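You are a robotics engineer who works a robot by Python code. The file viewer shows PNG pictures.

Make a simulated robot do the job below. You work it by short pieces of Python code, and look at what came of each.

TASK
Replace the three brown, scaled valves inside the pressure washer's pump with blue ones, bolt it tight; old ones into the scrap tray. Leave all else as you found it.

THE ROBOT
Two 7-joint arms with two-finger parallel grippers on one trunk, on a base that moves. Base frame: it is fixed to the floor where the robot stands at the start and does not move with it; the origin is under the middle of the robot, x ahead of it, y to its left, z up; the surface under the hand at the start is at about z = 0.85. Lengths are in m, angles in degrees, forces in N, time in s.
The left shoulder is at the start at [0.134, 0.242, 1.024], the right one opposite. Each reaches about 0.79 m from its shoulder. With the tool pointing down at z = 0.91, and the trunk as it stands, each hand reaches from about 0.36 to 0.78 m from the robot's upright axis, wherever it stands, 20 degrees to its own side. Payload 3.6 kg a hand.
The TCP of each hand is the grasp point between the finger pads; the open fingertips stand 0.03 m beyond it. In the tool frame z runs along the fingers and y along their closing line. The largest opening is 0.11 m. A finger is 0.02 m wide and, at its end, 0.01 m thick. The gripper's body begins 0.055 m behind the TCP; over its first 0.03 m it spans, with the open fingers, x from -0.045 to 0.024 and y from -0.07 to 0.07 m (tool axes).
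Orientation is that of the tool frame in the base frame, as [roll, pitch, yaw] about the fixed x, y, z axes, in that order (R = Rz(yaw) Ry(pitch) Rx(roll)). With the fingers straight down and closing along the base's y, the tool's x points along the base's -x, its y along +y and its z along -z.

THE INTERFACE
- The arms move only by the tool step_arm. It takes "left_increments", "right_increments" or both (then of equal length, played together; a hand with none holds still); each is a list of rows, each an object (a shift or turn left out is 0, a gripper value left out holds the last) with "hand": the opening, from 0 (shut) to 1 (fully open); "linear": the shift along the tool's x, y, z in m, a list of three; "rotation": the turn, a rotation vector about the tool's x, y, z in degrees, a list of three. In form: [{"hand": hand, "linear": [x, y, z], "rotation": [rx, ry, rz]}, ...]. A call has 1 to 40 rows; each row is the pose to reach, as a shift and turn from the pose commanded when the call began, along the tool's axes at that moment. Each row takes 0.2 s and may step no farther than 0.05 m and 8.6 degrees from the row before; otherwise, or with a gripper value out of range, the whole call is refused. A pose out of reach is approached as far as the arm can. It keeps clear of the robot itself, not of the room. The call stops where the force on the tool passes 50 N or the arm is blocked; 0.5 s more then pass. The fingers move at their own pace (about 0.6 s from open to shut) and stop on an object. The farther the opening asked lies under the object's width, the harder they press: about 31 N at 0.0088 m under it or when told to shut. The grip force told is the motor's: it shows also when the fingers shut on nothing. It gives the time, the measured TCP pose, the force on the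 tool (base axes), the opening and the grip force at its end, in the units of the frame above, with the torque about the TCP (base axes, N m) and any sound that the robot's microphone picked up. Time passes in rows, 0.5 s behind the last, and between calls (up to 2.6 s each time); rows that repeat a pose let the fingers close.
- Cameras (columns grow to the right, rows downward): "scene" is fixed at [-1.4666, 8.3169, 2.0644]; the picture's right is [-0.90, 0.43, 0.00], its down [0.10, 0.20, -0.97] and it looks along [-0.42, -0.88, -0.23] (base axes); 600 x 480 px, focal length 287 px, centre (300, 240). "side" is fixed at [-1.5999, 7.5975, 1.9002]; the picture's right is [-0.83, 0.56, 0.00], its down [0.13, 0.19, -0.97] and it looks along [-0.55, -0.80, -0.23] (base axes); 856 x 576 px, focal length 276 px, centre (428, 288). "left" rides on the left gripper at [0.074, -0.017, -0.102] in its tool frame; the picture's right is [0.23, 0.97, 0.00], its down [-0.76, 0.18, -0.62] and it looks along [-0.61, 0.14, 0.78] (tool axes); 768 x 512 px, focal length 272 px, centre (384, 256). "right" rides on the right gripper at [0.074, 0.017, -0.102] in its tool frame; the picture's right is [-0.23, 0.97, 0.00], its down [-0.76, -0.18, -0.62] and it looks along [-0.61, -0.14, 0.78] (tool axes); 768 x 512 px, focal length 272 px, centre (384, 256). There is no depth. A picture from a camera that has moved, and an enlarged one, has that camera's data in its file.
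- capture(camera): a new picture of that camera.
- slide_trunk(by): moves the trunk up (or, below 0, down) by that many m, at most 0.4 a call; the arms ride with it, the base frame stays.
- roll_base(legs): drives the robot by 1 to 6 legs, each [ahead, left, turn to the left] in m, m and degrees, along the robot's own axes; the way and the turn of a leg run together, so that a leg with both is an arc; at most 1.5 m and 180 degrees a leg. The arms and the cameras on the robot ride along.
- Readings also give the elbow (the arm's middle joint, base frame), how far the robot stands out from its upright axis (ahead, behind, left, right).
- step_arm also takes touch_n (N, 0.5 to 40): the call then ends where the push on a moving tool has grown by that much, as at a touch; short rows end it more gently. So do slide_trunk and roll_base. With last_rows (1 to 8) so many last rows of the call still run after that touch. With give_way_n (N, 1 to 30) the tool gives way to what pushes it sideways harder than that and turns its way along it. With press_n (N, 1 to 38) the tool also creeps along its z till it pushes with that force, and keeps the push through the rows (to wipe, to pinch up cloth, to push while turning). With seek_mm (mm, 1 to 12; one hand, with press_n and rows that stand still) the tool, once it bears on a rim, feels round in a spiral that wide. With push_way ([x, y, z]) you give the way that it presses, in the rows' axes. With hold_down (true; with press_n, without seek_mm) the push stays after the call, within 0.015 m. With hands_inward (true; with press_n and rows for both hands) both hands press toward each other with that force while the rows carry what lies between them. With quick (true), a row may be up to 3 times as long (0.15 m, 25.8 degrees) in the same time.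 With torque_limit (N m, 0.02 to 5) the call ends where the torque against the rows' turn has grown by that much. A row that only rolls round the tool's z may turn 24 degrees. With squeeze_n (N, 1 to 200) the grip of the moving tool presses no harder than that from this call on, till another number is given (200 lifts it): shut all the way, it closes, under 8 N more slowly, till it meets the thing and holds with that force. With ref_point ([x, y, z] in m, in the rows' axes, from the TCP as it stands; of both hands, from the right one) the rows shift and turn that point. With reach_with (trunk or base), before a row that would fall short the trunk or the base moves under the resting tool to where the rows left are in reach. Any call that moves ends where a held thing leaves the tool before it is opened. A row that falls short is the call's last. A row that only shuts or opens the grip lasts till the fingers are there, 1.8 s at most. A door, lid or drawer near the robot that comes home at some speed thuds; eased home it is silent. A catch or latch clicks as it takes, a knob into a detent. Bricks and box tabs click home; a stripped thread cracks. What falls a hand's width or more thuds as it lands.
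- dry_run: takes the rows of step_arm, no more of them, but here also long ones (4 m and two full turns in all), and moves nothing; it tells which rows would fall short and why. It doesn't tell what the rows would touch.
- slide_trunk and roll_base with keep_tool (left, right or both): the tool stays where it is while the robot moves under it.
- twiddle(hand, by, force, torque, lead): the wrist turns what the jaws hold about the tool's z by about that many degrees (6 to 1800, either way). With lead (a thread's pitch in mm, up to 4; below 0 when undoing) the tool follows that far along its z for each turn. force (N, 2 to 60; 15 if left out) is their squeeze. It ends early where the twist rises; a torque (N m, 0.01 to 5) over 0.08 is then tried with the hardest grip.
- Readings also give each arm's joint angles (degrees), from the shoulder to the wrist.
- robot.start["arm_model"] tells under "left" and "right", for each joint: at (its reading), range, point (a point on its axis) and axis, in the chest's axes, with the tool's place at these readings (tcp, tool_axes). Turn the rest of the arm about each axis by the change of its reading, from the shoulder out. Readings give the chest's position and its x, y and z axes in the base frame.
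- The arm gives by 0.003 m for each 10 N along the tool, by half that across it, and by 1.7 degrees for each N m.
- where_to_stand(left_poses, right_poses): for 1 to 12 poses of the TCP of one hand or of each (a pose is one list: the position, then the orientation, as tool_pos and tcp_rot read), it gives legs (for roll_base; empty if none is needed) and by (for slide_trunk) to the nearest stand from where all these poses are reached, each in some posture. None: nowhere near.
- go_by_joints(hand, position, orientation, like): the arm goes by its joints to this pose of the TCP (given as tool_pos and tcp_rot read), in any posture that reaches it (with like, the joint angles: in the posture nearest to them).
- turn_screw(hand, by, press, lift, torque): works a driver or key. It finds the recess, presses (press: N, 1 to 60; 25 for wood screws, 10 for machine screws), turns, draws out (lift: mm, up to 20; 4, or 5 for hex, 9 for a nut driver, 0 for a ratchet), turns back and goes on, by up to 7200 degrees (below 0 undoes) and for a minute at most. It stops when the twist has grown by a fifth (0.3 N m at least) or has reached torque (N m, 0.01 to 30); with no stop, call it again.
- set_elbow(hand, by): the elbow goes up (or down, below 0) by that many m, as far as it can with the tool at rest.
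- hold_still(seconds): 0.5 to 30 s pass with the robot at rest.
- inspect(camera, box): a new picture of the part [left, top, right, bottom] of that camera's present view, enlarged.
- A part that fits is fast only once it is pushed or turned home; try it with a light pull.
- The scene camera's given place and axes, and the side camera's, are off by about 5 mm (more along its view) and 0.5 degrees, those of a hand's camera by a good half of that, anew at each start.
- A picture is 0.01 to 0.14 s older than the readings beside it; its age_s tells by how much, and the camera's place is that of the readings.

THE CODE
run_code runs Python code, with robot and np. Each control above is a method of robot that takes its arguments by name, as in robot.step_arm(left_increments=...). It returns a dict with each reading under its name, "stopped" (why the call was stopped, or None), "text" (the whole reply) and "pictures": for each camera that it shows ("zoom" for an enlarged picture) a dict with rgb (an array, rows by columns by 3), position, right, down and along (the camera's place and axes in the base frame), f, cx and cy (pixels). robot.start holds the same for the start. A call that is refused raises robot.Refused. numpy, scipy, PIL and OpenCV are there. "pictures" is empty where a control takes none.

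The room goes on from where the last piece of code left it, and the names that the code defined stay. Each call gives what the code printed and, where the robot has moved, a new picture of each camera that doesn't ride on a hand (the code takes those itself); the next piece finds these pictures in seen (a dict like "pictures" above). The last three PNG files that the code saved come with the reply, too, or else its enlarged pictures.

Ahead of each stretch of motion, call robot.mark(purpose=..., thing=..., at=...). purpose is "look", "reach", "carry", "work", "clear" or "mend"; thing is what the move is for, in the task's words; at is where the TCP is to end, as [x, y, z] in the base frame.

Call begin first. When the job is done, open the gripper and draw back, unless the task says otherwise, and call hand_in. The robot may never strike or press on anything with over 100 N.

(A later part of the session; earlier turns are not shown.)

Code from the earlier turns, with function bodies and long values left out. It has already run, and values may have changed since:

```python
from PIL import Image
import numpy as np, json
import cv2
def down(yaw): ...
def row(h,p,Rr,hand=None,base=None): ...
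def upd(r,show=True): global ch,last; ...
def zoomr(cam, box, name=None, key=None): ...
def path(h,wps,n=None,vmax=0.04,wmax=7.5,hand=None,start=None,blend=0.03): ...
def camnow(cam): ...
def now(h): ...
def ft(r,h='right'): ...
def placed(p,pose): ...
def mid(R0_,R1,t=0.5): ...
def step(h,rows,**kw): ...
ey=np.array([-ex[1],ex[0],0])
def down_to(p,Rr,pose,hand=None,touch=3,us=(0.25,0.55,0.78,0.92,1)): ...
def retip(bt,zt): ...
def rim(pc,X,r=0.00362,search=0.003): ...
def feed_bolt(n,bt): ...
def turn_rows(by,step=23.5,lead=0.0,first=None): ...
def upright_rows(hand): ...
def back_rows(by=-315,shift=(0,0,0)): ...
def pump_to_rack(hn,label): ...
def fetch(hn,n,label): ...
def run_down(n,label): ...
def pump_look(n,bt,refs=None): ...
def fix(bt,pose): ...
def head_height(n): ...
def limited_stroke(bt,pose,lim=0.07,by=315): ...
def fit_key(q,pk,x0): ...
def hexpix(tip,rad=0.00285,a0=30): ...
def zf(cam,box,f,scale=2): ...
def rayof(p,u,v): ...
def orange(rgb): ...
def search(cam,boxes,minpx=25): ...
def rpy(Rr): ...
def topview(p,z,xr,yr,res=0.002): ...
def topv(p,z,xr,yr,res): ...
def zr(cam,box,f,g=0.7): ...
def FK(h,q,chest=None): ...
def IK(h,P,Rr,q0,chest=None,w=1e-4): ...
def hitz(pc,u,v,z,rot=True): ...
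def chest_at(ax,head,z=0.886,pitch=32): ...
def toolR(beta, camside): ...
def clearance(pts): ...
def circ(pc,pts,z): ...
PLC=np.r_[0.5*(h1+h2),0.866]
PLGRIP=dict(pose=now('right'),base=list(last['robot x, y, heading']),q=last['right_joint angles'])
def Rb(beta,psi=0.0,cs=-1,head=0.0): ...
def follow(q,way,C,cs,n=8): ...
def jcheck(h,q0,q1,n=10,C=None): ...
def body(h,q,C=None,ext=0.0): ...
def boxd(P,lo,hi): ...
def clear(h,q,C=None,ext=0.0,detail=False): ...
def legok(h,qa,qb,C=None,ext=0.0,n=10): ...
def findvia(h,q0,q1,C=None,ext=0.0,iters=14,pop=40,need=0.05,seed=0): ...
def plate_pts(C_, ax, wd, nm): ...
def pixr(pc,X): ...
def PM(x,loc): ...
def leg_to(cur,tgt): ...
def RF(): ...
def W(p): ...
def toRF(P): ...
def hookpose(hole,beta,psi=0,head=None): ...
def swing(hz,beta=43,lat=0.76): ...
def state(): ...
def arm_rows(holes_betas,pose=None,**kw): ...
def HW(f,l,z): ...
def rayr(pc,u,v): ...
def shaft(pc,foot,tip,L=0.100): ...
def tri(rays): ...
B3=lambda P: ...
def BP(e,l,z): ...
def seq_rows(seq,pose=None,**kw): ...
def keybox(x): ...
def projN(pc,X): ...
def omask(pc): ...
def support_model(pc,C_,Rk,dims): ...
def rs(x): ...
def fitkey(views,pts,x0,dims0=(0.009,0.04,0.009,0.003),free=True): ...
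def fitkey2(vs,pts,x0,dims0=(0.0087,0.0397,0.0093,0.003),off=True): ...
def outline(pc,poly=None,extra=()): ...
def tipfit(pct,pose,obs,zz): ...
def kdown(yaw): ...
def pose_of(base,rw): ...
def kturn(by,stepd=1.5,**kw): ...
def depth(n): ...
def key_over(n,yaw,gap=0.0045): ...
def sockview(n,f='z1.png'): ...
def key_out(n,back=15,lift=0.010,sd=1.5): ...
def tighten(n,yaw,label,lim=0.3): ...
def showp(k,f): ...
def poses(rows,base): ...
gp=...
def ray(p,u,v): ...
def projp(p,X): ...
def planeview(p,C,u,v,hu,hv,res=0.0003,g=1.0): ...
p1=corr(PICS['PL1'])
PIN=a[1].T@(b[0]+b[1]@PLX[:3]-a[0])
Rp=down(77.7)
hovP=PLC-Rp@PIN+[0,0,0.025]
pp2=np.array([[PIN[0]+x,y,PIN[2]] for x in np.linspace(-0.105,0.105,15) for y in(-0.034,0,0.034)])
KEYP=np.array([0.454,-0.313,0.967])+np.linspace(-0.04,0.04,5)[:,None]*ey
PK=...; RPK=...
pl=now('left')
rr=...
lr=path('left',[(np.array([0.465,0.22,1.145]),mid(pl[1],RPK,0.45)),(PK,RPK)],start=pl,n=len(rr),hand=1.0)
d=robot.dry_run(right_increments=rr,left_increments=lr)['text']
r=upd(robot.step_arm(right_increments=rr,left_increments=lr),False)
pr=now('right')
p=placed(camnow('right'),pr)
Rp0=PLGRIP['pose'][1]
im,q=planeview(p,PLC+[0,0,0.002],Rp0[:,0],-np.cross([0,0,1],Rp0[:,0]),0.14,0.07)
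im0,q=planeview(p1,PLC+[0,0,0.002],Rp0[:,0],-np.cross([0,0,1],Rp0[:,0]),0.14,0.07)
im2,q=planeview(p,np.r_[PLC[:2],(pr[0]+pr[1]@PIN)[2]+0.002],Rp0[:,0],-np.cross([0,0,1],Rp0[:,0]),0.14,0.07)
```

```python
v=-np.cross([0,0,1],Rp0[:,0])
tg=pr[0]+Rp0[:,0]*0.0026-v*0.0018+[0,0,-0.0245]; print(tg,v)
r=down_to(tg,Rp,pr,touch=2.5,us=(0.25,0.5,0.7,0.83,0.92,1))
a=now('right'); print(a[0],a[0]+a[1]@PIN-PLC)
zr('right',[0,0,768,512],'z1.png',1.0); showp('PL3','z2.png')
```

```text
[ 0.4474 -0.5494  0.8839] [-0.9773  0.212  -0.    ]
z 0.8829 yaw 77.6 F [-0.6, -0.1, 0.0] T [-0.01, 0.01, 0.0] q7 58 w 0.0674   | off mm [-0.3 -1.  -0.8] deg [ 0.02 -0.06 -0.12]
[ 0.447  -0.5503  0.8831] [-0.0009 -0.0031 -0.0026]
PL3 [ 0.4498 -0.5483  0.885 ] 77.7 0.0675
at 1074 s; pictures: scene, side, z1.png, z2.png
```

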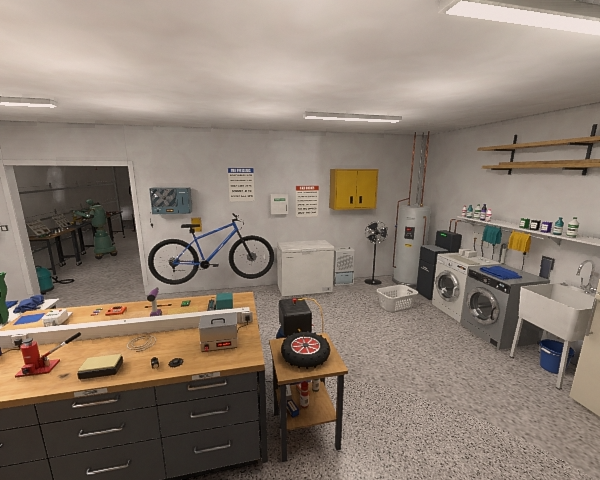

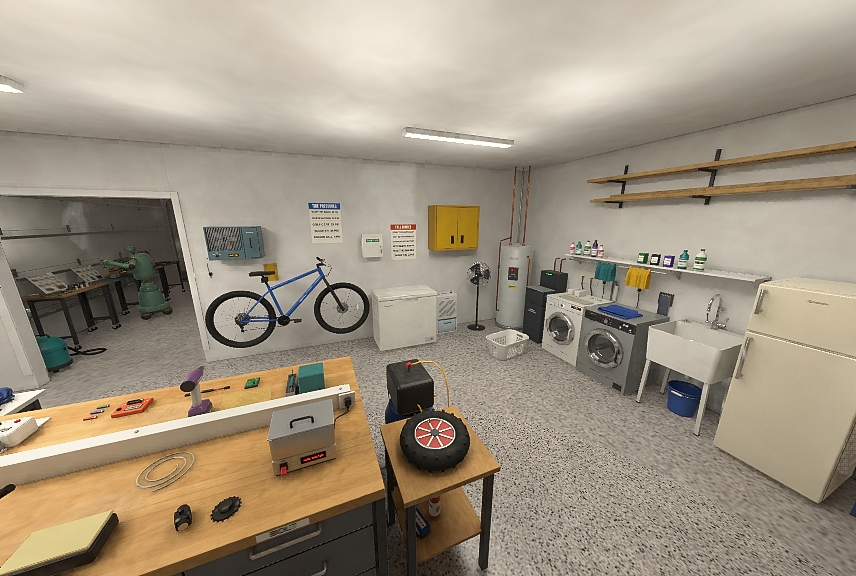

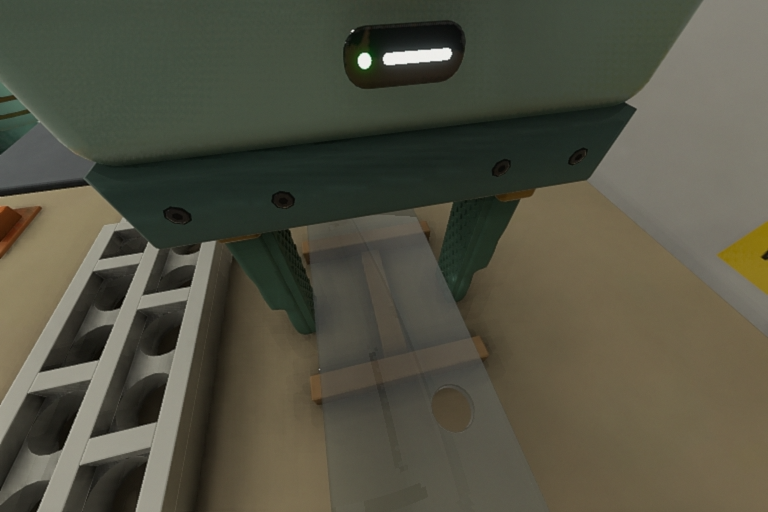

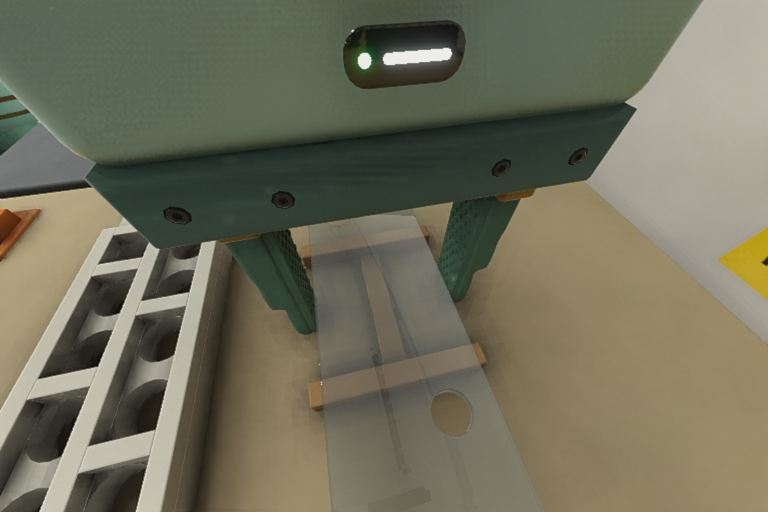

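```python
r=step('right',[{'linear':[0,0,z]} for z in (0.0008,0.0016,0.0024,0.003)],touch_n=2)
print(r.get('stopped'))
zr('right',[0,0,768,512],'z1.png',1.0)
```

```text
z 0.8829 yaw 77.6 F [0.3, 0.1, 0.4] T [-0.1, -0.07, 0.02] q7 58 w 0.0674 stopped in row 4 (right hand): the force on the tool changed by as much as wa | off mm [1.4 1.  2.4] deg [-0.12 -0.06  0.04]
stopped in row 4 (right hand): the force on the tool changed by as much as was asked; the commanded pose now lies on the row's line, as far along as the tool got
at 1075 s; pictures: scene, side, z1.png
```

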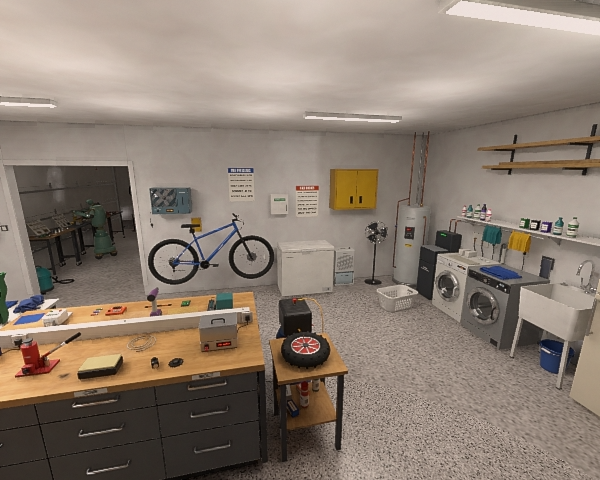

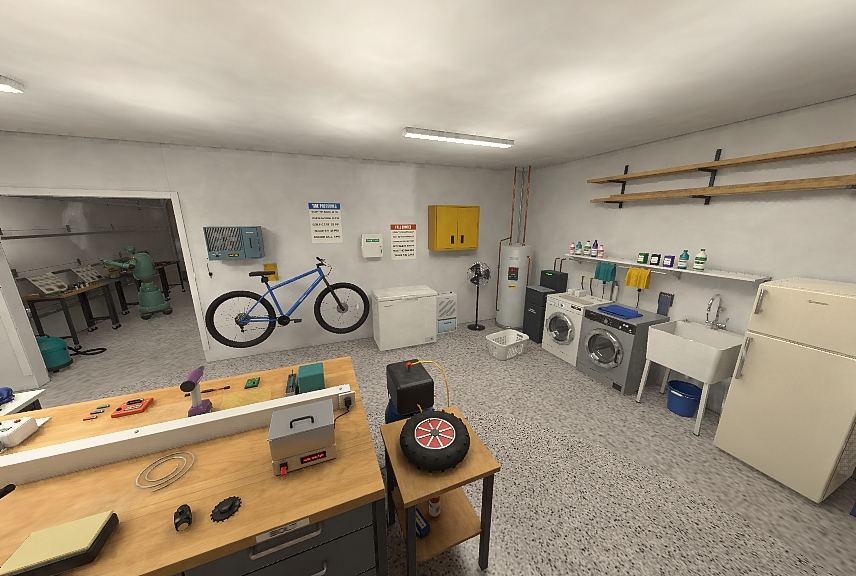

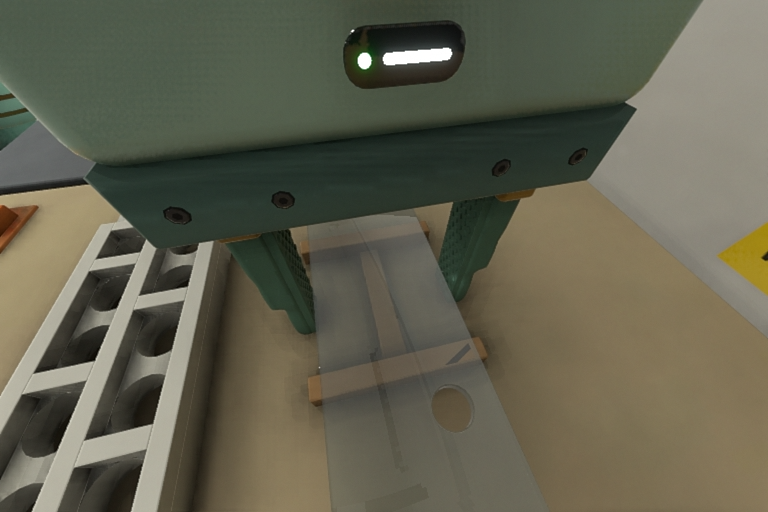

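```python
pr=now('right'); PKR=np.array([0.43,-0.47,1.13])
robot.mark(purpose='clear',thing='right hand off the returned plate',at=PKR.tolist())
rows=[{'hand':0.78}]+[row('right',pr[0]+[0,0,z],pr[1],0.78,base=pr) for z in (0.008,0.025,0.055)]
b=path('right',[(pr[0]+[0,0,0.12],pr[1]),(PKR,down(90))],start=(pr[0]+[0,0,0.055],pr[1]),hand=1.0,n=7)
sh=pr[1].T@np.array([0,0,0.055])
for r_ in b: r_['linear']=(np.array(r_['linear'])+sh).tolist()
rows+=b
d=robot.dry_run(right_increments=rows)['text']; assert 'every row' in d,d
r=step('right',rows,squeeze_n=200); print(r['text'])
zr('right',[0,0,768,512],'z1.png',0.9); zr('left',[0,0,768,512],'z2.png',0.9)
pr=now('right'); p=placed(camnow('right'),pr)
im,q=planeview(p,PLC+[0,0,0.002],Rp0[:,0],v,0.14,0.07)
for x in np.arange(-0.105,0.106,0.021):
    for y in(-0.0335,0.0335): cv2.circle(im,q(x,y),2,(255,0,0),-1)
Image.fromarray(np.vstack([im0,im])).save('z3.png')
```

```text
z 1.1312 yaw 89.9 F [-0.4, 0.8, 0.2] T [0.0, 0.03, -0.01] q7 33 w 0.1098   | off mm [ 0.3 -0.6  1. ] deg [ 0.12  0.1  -0.03]
clock: 1078.1
left_tool_pos: [0.4289, 0.4412, 1.1527]
left_tcp_rot: [99.8, -0.2, 40.1]
left_contact_force: [0.0, -0.2, 0.2]
left_wrist_torque: [0.01, -0.04, 0.0]
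left_grip_width: 0.1103
left_grip_force: 0.1
left_joint angles: [144.9, 110.0, -121.1, 126.4, -57.8, 47.7, 30.8]
left_elbow: [0.0436, 0.6477, 1.0962]
right_tool_pos: [0.4315, -0.4722, 1.1312]
right_tcp_rot: [179.9, 0.1, -90.1]
right_contact_force: [-0.4, 0.8, 0.2]
right_wrist_torque: [0.0, 0.03, -0.01]
right_grip_width: 0.1098
right_grip_force: 0.0
right_joint angles: [143.1, 78.3, -114.0, 78.0, -141.8, 143.0, 32.7]
right_elbow: [0.1642, -0.4353, 1.2201]
right joints allow a turn about the tool's z of: [150.0, -210.0]
trunk travel left (down, up): [-0.283, 0.481]
robot x, y, heading: [0.0071, 0.1102, -0.2]
stands out: [0.49, 0.328, 0.61, 0.678]
chest position: [0.0694, 0.1061, 1.1699]
chest axes: [[0.9865, 0.0008, -0.164], [-0.0009, 1.0, 0.0], [0.164, 0.0001, 0.9865]]
stops so far: 1, the hardest at 69 N
at 1078 s; pictures: scene, side, z1.png, z2.png, z3.png
```

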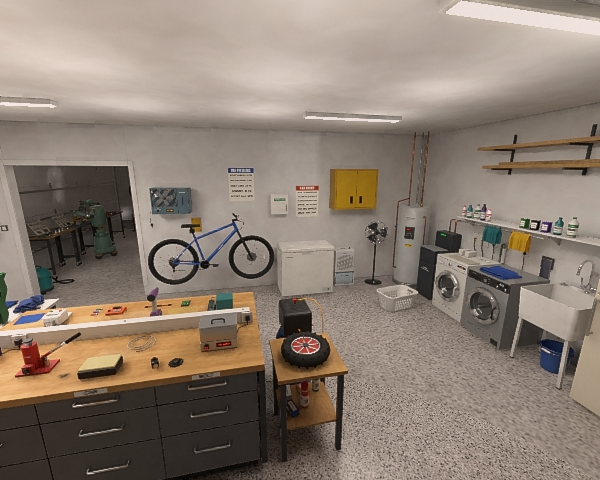

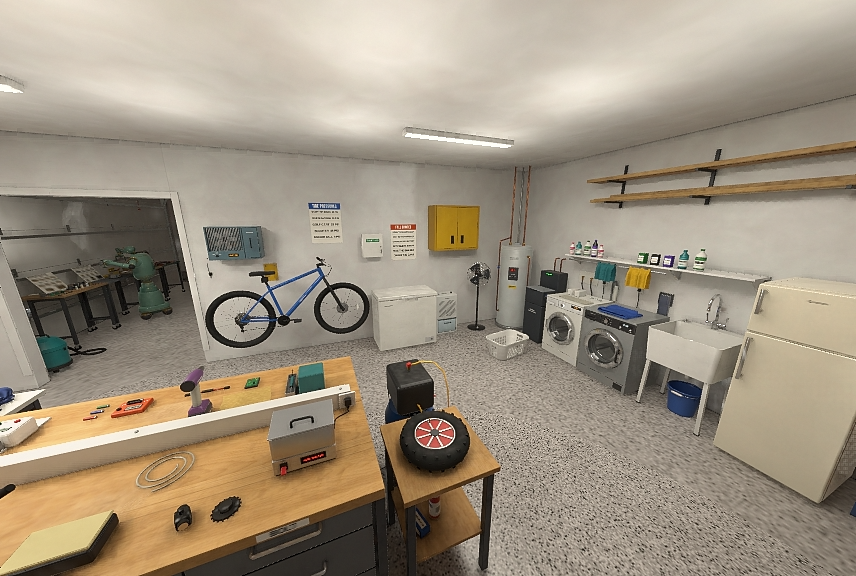

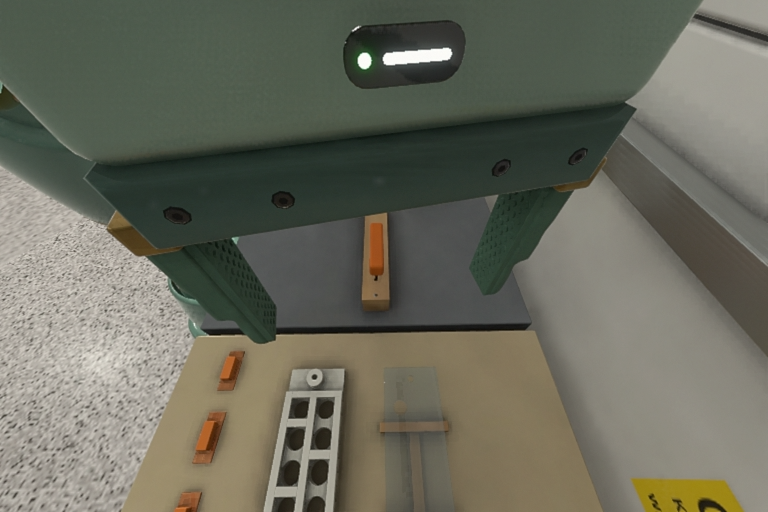

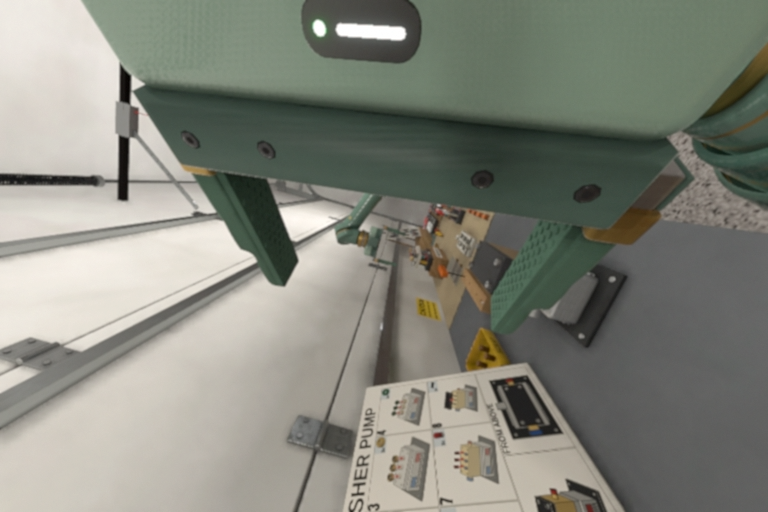

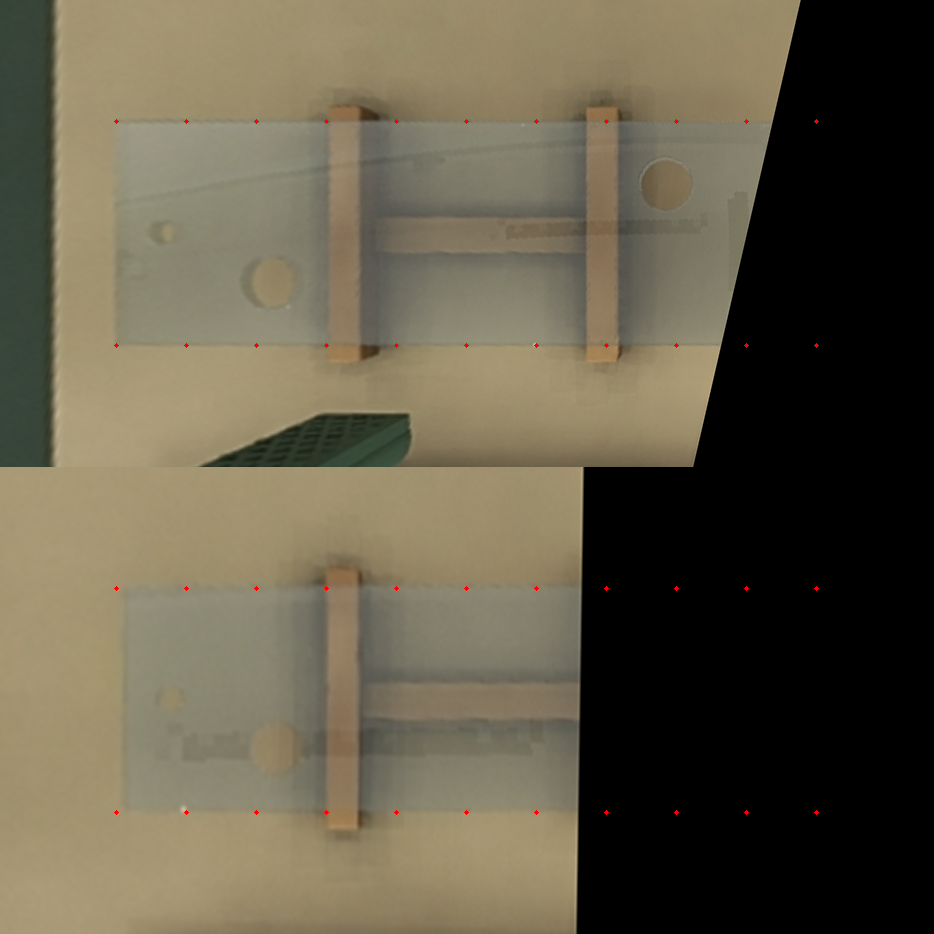

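```python
def zl(box,f):
    p=zoomr('left',box); im=Image.fromarray(np.asarray(p['rgb']).astype(np.uint8)).rotate(180).rotate(-90,expand=True); im.save(f)
zl([420,215,640,385],'z1.png'); zl([330,345,630,512],'z2.png')
zf('side',[20,235,200,345],'z3.png',1)
```

```text
at 1078 s; pictures: z1.png, z2.png, z3.png
```

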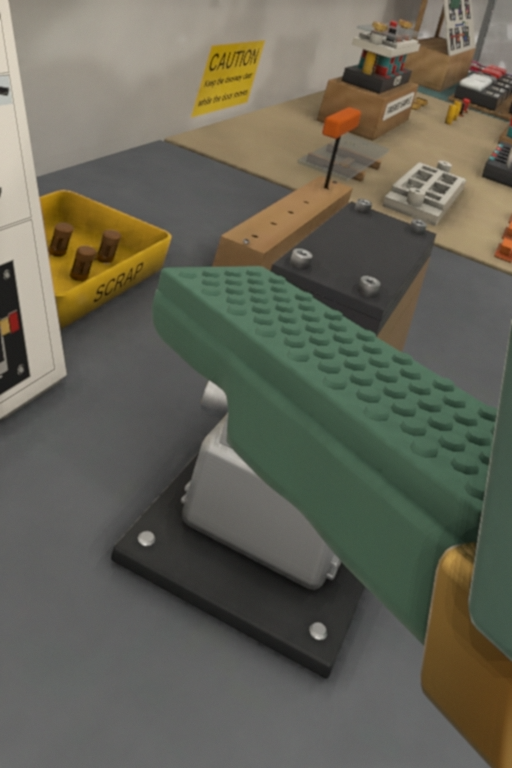

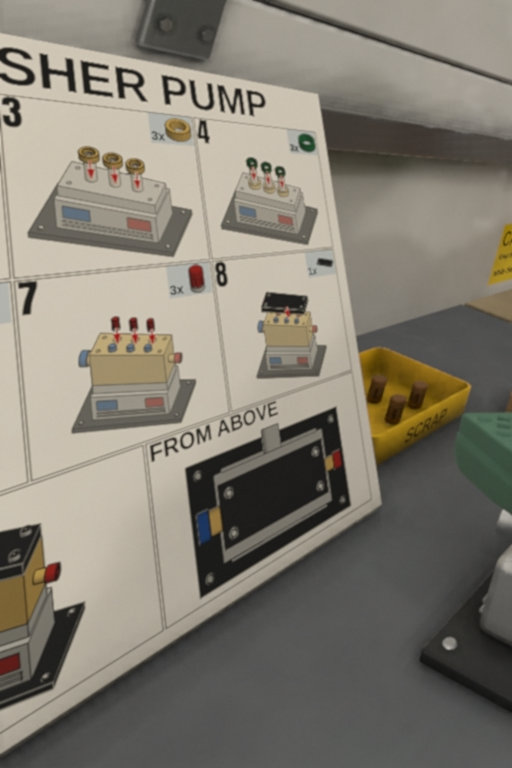

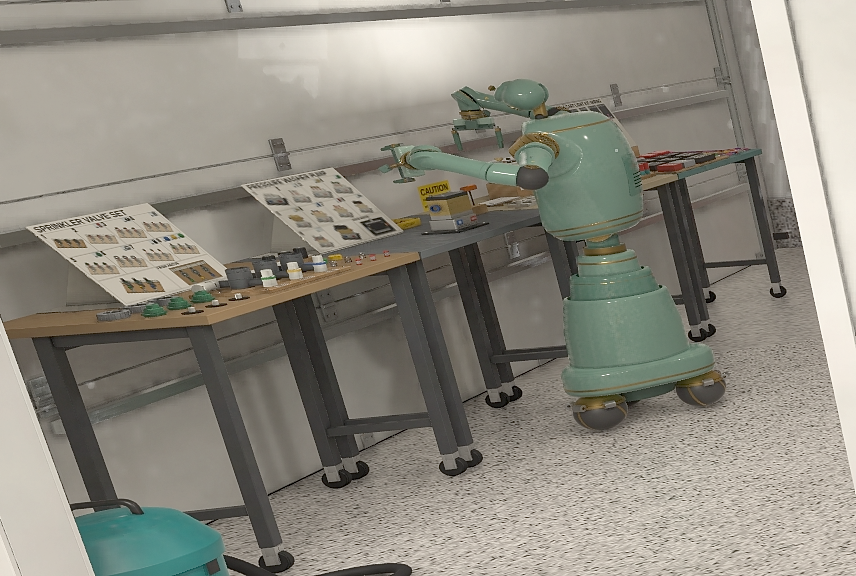

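Request:
hand_in()

```text
Handed in.
```

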